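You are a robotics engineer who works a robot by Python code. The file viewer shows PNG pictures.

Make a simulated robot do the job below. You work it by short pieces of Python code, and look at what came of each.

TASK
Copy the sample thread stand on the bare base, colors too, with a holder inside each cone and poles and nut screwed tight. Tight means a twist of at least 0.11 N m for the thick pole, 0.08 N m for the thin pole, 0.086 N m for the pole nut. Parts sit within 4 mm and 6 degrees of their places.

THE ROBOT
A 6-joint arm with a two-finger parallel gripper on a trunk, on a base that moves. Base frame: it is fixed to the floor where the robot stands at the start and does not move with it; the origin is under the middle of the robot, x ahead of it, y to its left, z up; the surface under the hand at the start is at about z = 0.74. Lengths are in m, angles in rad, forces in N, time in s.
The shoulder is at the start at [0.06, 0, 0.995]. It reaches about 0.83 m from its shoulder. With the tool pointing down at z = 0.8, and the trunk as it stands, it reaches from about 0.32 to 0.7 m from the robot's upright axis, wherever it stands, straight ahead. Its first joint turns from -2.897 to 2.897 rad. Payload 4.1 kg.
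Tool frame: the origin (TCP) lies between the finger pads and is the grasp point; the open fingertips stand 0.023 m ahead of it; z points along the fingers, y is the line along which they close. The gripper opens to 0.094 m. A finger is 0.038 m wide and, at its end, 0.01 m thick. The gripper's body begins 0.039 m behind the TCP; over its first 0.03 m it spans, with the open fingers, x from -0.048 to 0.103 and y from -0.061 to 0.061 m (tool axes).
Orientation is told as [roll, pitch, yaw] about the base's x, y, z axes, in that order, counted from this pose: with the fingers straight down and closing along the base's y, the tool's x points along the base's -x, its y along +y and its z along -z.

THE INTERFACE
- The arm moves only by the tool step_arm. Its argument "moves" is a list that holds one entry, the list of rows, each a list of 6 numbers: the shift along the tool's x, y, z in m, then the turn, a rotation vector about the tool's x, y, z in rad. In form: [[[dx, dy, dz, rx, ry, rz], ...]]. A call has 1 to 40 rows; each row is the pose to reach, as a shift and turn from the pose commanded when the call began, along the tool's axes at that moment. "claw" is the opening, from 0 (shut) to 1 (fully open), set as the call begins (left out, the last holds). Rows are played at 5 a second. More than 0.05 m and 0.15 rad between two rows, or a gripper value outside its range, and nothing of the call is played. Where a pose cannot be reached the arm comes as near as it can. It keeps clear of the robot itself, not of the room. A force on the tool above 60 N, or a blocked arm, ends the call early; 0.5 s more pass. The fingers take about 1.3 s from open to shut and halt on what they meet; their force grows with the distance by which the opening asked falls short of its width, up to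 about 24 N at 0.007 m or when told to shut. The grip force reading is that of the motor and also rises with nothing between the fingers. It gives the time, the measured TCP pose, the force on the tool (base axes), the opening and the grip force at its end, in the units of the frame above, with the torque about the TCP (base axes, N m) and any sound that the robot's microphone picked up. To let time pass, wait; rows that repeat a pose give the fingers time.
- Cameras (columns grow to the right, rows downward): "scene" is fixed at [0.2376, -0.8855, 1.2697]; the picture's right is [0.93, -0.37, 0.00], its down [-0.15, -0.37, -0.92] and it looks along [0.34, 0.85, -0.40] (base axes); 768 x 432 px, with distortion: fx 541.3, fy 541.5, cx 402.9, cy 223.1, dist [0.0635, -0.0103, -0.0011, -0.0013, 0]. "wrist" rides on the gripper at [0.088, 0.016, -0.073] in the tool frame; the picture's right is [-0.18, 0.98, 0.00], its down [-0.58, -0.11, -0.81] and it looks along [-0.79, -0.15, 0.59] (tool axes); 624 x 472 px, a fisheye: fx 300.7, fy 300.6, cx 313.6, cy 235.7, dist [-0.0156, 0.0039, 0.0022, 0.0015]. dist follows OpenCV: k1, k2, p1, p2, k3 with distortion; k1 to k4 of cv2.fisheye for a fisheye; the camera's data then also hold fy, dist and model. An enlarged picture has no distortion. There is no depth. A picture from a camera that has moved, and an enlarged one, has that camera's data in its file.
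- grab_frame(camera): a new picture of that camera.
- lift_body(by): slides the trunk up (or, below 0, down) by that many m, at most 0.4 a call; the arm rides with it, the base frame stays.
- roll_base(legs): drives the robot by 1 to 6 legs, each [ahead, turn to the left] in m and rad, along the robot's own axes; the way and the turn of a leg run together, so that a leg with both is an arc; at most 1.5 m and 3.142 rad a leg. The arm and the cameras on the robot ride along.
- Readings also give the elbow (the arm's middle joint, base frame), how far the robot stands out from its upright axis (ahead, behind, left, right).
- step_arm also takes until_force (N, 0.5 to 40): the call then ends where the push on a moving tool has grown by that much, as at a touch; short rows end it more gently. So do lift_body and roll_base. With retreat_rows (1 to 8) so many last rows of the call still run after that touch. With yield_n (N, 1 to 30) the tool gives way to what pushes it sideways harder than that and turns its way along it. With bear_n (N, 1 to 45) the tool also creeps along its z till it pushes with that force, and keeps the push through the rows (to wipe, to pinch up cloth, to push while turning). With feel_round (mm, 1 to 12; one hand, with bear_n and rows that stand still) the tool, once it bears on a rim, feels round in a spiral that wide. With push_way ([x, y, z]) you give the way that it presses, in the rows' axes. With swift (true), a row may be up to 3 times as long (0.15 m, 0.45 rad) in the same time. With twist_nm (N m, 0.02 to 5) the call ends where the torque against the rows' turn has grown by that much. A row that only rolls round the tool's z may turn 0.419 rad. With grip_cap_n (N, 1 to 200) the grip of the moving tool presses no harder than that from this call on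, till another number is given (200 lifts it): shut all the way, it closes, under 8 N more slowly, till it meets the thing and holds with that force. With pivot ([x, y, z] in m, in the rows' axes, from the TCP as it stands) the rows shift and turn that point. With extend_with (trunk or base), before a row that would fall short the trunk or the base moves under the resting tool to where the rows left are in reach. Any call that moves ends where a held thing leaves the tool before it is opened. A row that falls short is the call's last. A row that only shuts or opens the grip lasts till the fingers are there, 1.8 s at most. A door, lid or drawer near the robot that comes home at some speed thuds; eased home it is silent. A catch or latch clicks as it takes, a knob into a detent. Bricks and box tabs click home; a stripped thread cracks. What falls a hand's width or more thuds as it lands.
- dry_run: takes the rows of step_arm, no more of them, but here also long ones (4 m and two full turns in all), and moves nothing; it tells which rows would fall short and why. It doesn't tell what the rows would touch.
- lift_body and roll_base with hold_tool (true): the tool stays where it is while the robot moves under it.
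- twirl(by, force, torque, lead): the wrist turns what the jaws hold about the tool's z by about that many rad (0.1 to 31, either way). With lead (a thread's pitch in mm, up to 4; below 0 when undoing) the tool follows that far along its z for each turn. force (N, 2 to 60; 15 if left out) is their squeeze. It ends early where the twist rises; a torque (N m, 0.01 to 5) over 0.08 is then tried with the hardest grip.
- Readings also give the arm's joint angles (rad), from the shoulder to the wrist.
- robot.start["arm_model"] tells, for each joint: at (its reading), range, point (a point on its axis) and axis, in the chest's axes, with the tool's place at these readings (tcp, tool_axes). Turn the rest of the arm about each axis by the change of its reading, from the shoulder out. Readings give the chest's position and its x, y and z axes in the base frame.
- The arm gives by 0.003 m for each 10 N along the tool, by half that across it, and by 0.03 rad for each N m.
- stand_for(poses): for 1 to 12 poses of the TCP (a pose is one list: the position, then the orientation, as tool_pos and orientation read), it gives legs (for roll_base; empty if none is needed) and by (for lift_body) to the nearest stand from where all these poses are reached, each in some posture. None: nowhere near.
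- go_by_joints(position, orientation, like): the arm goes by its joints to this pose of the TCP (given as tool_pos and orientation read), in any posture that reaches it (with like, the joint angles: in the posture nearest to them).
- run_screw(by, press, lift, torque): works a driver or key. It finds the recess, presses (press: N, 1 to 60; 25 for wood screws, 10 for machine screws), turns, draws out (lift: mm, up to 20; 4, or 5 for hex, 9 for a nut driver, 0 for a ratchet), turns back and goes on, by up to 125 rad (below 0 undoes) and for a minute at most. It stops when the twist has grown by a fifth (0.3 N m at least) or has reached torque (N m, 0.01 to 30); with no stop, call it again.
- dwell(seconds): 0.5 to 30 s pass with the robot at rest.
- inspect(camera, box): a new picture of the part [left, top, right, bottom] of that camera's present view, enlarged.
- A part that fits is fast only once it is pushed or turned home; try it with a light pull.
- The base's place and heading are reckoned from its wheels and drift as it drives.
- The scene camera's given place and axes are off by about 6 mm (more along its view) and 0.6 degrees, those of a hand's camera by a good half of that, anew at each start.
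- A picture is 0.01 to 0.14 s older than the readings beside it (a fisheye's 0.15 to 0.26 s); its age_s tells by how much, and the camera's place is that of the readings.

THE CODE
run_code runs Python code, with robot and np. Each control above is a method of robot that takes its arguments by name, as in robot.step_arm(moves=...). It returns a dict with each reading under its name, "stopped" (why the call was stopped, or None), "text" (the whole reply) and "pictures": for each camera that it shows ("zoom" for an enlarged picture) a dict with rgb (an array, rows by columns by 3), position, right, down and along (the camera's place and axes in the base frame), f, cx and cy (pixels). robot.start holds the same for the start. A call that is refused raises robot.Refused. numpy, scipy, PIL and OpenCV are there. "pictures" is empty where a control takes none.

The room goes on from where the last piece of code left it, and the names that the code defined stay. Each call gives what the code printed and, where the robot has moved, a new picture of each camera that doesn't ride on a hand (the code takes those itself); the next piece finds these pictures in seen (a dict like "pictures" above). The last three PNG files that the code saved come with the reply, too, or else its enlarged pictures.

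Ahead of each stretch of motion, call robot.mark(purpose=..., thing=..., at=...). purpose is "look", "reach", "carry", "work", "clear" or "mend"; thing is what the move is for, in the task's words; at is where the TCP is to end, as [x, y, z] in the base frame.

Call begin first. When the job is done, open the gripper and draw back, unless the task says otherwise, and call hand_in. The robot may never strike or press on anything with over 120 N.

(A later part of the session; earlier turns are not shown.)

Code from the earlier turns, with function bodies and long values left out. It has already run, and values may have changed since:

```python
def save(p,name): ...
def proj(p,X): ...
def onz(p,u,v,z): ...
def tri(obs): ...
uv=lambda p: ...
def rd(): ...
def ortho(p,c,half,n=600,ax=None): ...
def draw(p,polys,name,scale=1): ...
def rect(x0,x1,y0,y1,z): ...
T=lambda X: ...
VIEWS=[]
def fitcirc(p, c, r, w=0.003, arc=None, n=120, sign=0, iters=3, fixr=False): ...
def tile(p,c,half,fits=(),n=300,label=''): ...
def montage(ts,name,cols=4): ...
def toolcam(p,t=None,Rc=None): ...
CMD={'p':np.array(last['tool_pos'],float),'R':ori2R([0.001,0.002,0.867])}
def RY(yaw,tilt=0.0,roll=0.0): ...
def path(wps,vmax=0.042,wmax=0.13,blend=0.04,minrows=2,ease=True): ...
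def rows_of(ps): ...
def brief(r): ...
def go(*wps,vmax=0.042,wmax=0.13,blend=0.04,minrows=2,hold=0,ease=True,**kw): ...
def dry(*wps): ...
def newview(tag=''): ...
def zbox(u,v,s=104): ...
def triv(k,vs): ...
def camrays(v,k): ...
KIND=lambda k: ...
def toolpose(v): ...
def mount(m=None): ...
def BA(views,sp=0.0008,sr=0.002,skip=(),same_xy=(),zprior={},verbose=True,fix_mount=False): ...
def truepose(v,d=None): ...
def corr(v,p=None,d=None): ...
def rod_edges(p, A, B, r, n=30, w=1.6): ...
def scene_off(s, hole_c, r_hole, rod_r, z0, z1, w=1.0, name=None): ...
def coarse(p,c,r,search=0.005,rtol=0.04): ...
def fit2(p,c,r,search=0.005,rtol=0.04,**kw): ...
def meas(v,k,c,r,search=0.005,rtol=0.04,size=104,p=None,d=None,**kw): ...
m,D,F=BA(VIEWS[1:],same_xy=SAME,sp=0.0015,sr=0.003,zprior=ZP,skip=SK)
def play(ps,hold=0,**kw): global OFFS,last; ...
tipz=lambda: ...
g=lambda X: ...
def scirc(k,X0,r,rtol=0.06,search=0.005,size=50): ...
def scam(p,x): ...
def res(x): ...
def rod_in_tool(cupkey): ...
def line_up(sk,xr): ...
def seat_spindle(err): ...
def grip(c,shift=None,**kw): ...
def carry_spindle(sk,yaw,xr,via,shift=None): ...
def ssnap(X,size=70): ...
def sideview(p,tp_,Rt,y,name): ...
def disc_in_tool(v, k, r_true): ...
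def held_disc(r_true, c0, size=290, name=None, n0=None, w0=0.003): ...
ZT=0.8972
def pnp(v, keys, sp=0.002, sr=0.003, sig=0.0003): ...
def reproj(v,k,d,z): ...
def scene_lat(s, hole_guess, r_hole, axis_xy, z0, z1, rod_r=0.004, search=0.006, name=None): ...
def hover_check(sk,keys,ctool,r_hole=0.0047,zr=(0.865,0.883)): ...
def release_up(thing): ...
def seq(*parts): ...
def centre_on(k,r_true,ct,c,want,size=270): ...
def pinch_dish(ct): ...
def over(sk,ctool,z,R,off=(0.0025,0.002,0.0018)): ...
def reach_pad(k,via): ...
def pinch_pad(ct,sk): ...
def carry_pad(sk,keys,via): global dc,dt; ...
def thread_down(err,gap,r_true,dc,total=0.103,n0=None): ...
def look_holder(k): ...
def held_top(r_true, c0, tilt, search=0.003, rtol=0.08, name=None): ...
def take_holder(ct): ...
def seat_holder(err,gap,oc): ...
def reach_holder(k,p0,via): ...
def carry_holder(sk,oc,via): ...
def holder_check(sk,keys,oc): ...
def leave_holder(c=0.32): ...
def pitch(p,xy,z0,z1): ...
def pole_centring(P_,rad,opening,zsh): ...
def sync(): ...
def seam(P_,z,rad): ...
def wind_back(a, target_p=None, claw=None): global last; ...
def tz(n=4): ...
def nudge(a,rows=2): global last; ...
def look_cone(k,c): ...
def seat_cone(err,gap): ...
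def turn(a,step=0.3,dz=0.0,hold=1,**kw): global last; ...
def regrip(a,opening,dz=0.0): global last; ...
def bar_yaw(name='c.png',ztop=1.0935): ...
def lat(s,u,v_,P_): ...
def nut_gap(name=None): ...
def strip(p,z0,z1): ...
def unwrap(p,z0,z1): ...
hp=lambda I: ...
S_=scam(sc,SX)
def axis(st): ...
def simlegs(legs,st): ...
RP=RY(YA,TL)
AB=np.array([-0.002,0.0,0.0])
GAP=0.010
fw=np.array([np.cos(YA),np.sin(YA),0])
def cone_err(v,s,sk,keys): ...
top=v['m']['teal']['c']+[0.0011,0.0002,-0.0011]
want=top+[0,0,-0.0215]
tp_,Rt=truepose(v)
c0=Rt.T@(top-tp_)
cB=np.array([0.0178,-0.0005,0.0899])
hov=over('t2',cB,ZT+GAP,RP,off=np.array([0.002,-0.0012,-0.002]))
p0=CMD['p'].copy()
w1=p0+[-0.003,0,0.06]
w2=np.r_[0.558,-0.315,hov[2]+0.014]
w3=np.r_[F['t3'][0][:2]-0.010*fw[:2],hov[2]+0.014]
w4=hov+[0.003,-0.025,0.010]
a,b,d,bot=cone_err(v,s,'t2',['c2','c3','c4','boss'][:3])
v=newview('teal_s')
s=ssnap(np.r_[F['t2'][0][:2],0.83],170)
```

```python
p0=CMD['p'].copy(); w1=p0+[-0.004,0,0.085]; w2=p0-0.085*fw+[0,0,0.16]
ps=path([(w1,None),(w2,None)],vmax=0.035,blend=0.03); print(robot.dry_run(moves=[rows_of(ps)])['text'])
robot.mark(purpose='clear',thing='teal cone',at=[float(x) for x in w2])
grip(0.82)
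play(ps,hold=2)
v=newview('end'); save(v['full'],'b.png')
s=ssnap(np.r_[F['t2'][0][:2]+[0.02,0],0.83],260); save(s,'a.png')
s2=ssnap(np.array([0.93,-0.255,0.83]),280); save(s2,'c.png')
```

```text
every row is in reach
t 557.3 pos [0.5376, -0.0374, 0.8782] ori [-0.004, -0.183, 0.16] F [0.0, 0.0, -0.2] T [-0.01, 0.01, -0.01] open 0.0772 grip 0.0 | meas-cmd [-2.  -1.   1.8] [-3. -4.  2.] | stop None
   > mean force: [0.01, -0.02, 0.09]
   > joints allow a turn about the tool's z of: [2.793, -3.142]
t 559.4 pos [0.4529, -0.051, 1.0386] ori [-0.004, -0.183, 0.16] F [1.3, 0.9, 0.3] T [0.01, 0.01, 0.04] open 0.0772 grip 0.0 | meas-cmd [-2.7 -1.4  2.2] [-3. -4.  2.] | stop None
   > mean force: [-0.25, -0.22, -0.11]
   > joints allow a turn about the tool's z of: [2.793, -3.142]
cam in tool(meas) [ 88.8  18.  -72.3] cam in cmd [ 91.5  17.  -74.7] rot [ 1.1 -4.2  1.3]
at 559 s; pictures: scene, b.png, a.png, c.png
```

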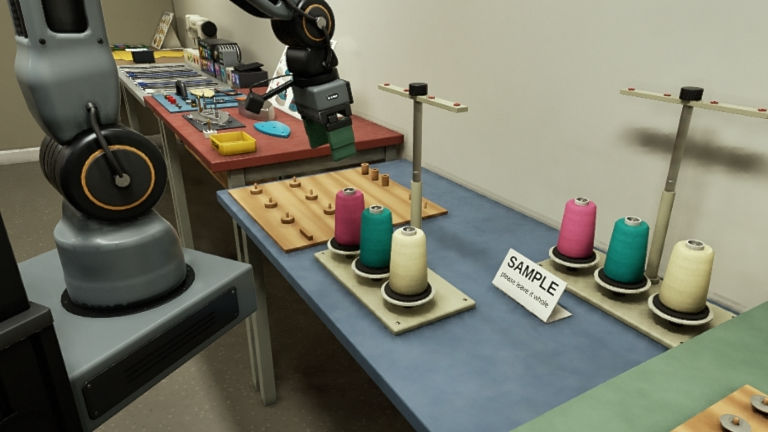

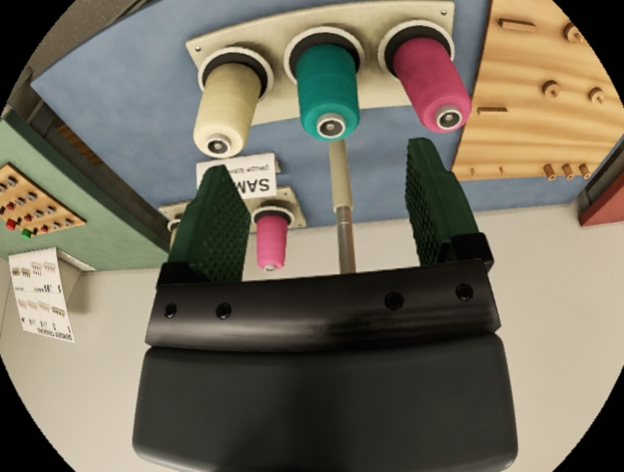

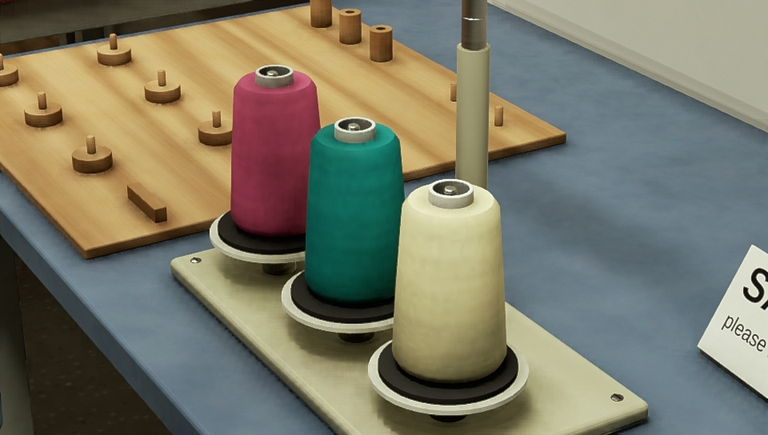

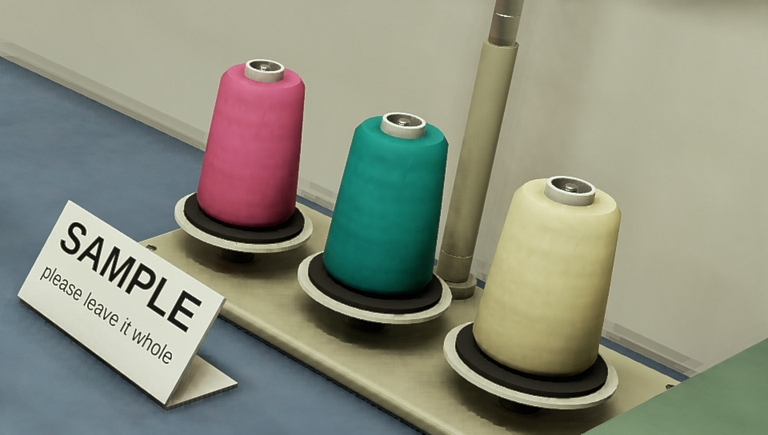

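```python
v=VIEWS[-1]; ts=[]
for k,sk in (('pink','t1'),('teal','t2'),('cream','t3')):
    c=np.r_[F[sk][0][:2],0.898]
    ts.append(meas(v,k,c+AB,0.0125,search=0.007,rtol=0.03,size=80))
    s=ssnap(c,130); f=fit2(s,c,0.0125,search=0.008,rtol=0.03)
    ts.append(meas(v,k+'_tip',np.r_[v['m'][k]['c'][:2],0.8972],0.0028,search=0.004,rtol=0.05,p=v['z'][k]))
    u_=proj(s,f['c'])[0]; w_=v['m'][k]; cam=w_['cam']; dcam=dict(cam); dcam['position']=np.array(cam['position'])-AB
    X,res=tri([(s,*u_),(dcam,*proj(cam,w_['c'])[0])])
    print(k,'tube minus tip (mm)',((v['m'][k]['c']-v['m'][k+'_tip']['c'])[:2]*1000).round(1),'top',X.round(4),res)
montage(ts,'a.png',cols=6)
bar_yaw('c.png')
s=ssnap(np.r_[onz(S_,690,95,1.10)],170); save(s,'b.png')
```

```text
pink [0.5202 0.0742 0.898 ] 0.01257 inl 0.95 score 0.96
pink_tip [0.5191 0.0738 0.8972] 0.00283 inl 0.66 score 0.77
pink tube minus tip (mm) [1.1 0.4] top [0.5225 0.0744 0.8975] [0.0001, 0.0001]
teal [ 0.5355 -0.0351  0.898 ] 0.01254 inl 0.97 score 0.97
teal_tip [ 0.5349 -0.0356  0.8972] 0.00319 inl 0.72 score 0.79
teal tube minus tip (mm) [0.5 0.6] top [ 0.5387 -0.035   0.897 ] [0.0002, 0.0002]
cream [ 0.5506 -0.1437  0.898 ] 0.01245 inl 0.85 score 0.58
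cream_tip [ 0.5514 -0.1442  0.8972] 0.0028 inl 0.69 score 0.77
cream tube minus tip (mm) [-0.8  0.5] top [ 0.5547 -0.1445  0.8968] [0.0006, 0.0006]
eyes [(199.0, 170.0), (313.5, 203.5), (464.0, 246.0), (612.5, 288.0)] bar yaw 98.28 [ 0.0006 -0.0002  0.     -0.0019]
at 559 s; pictures: a.png, c.png, b.png
```

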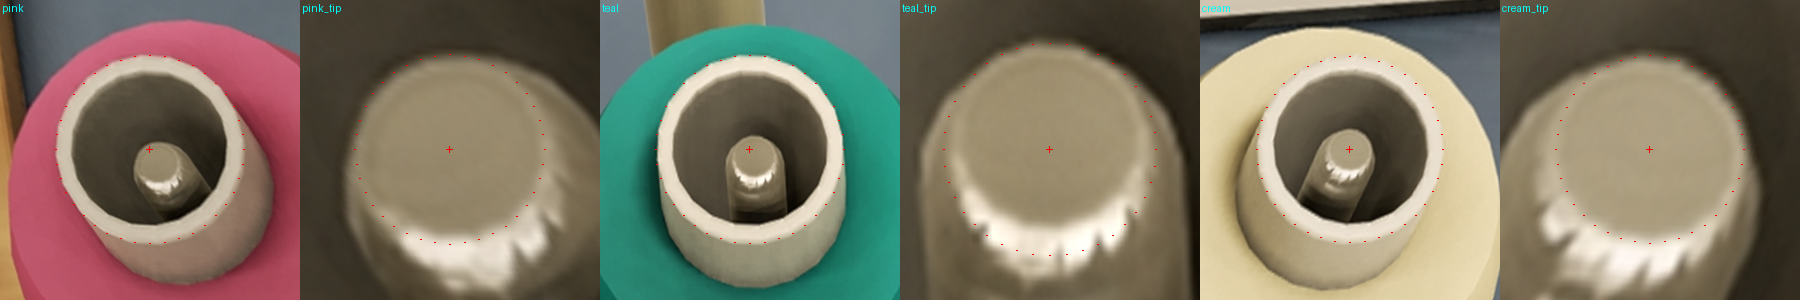

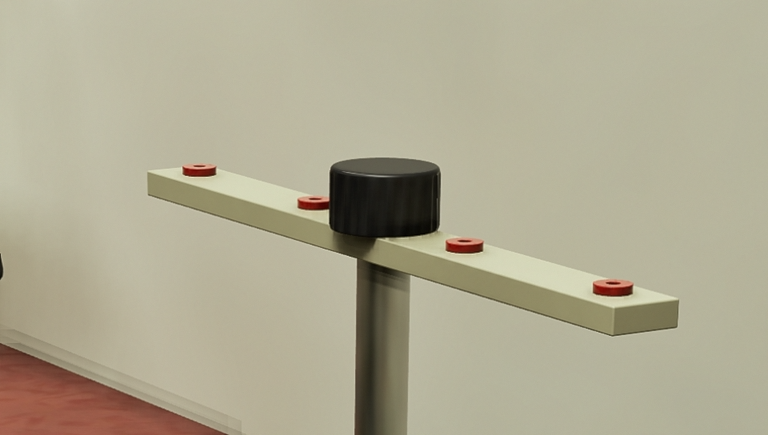

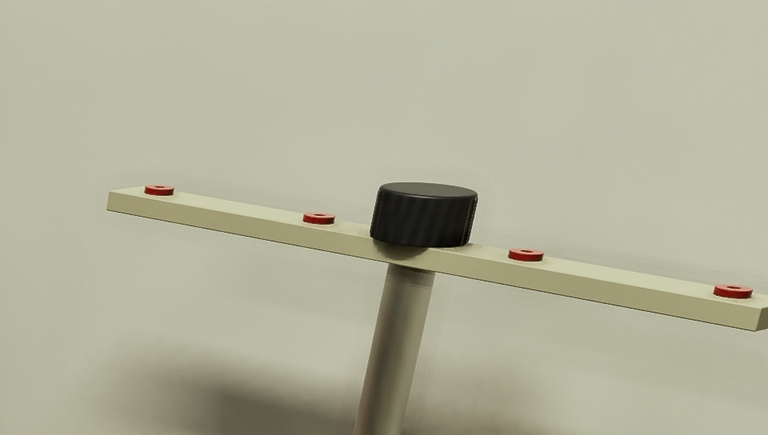

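Request:
hand_in()

```text
Handed in.
```

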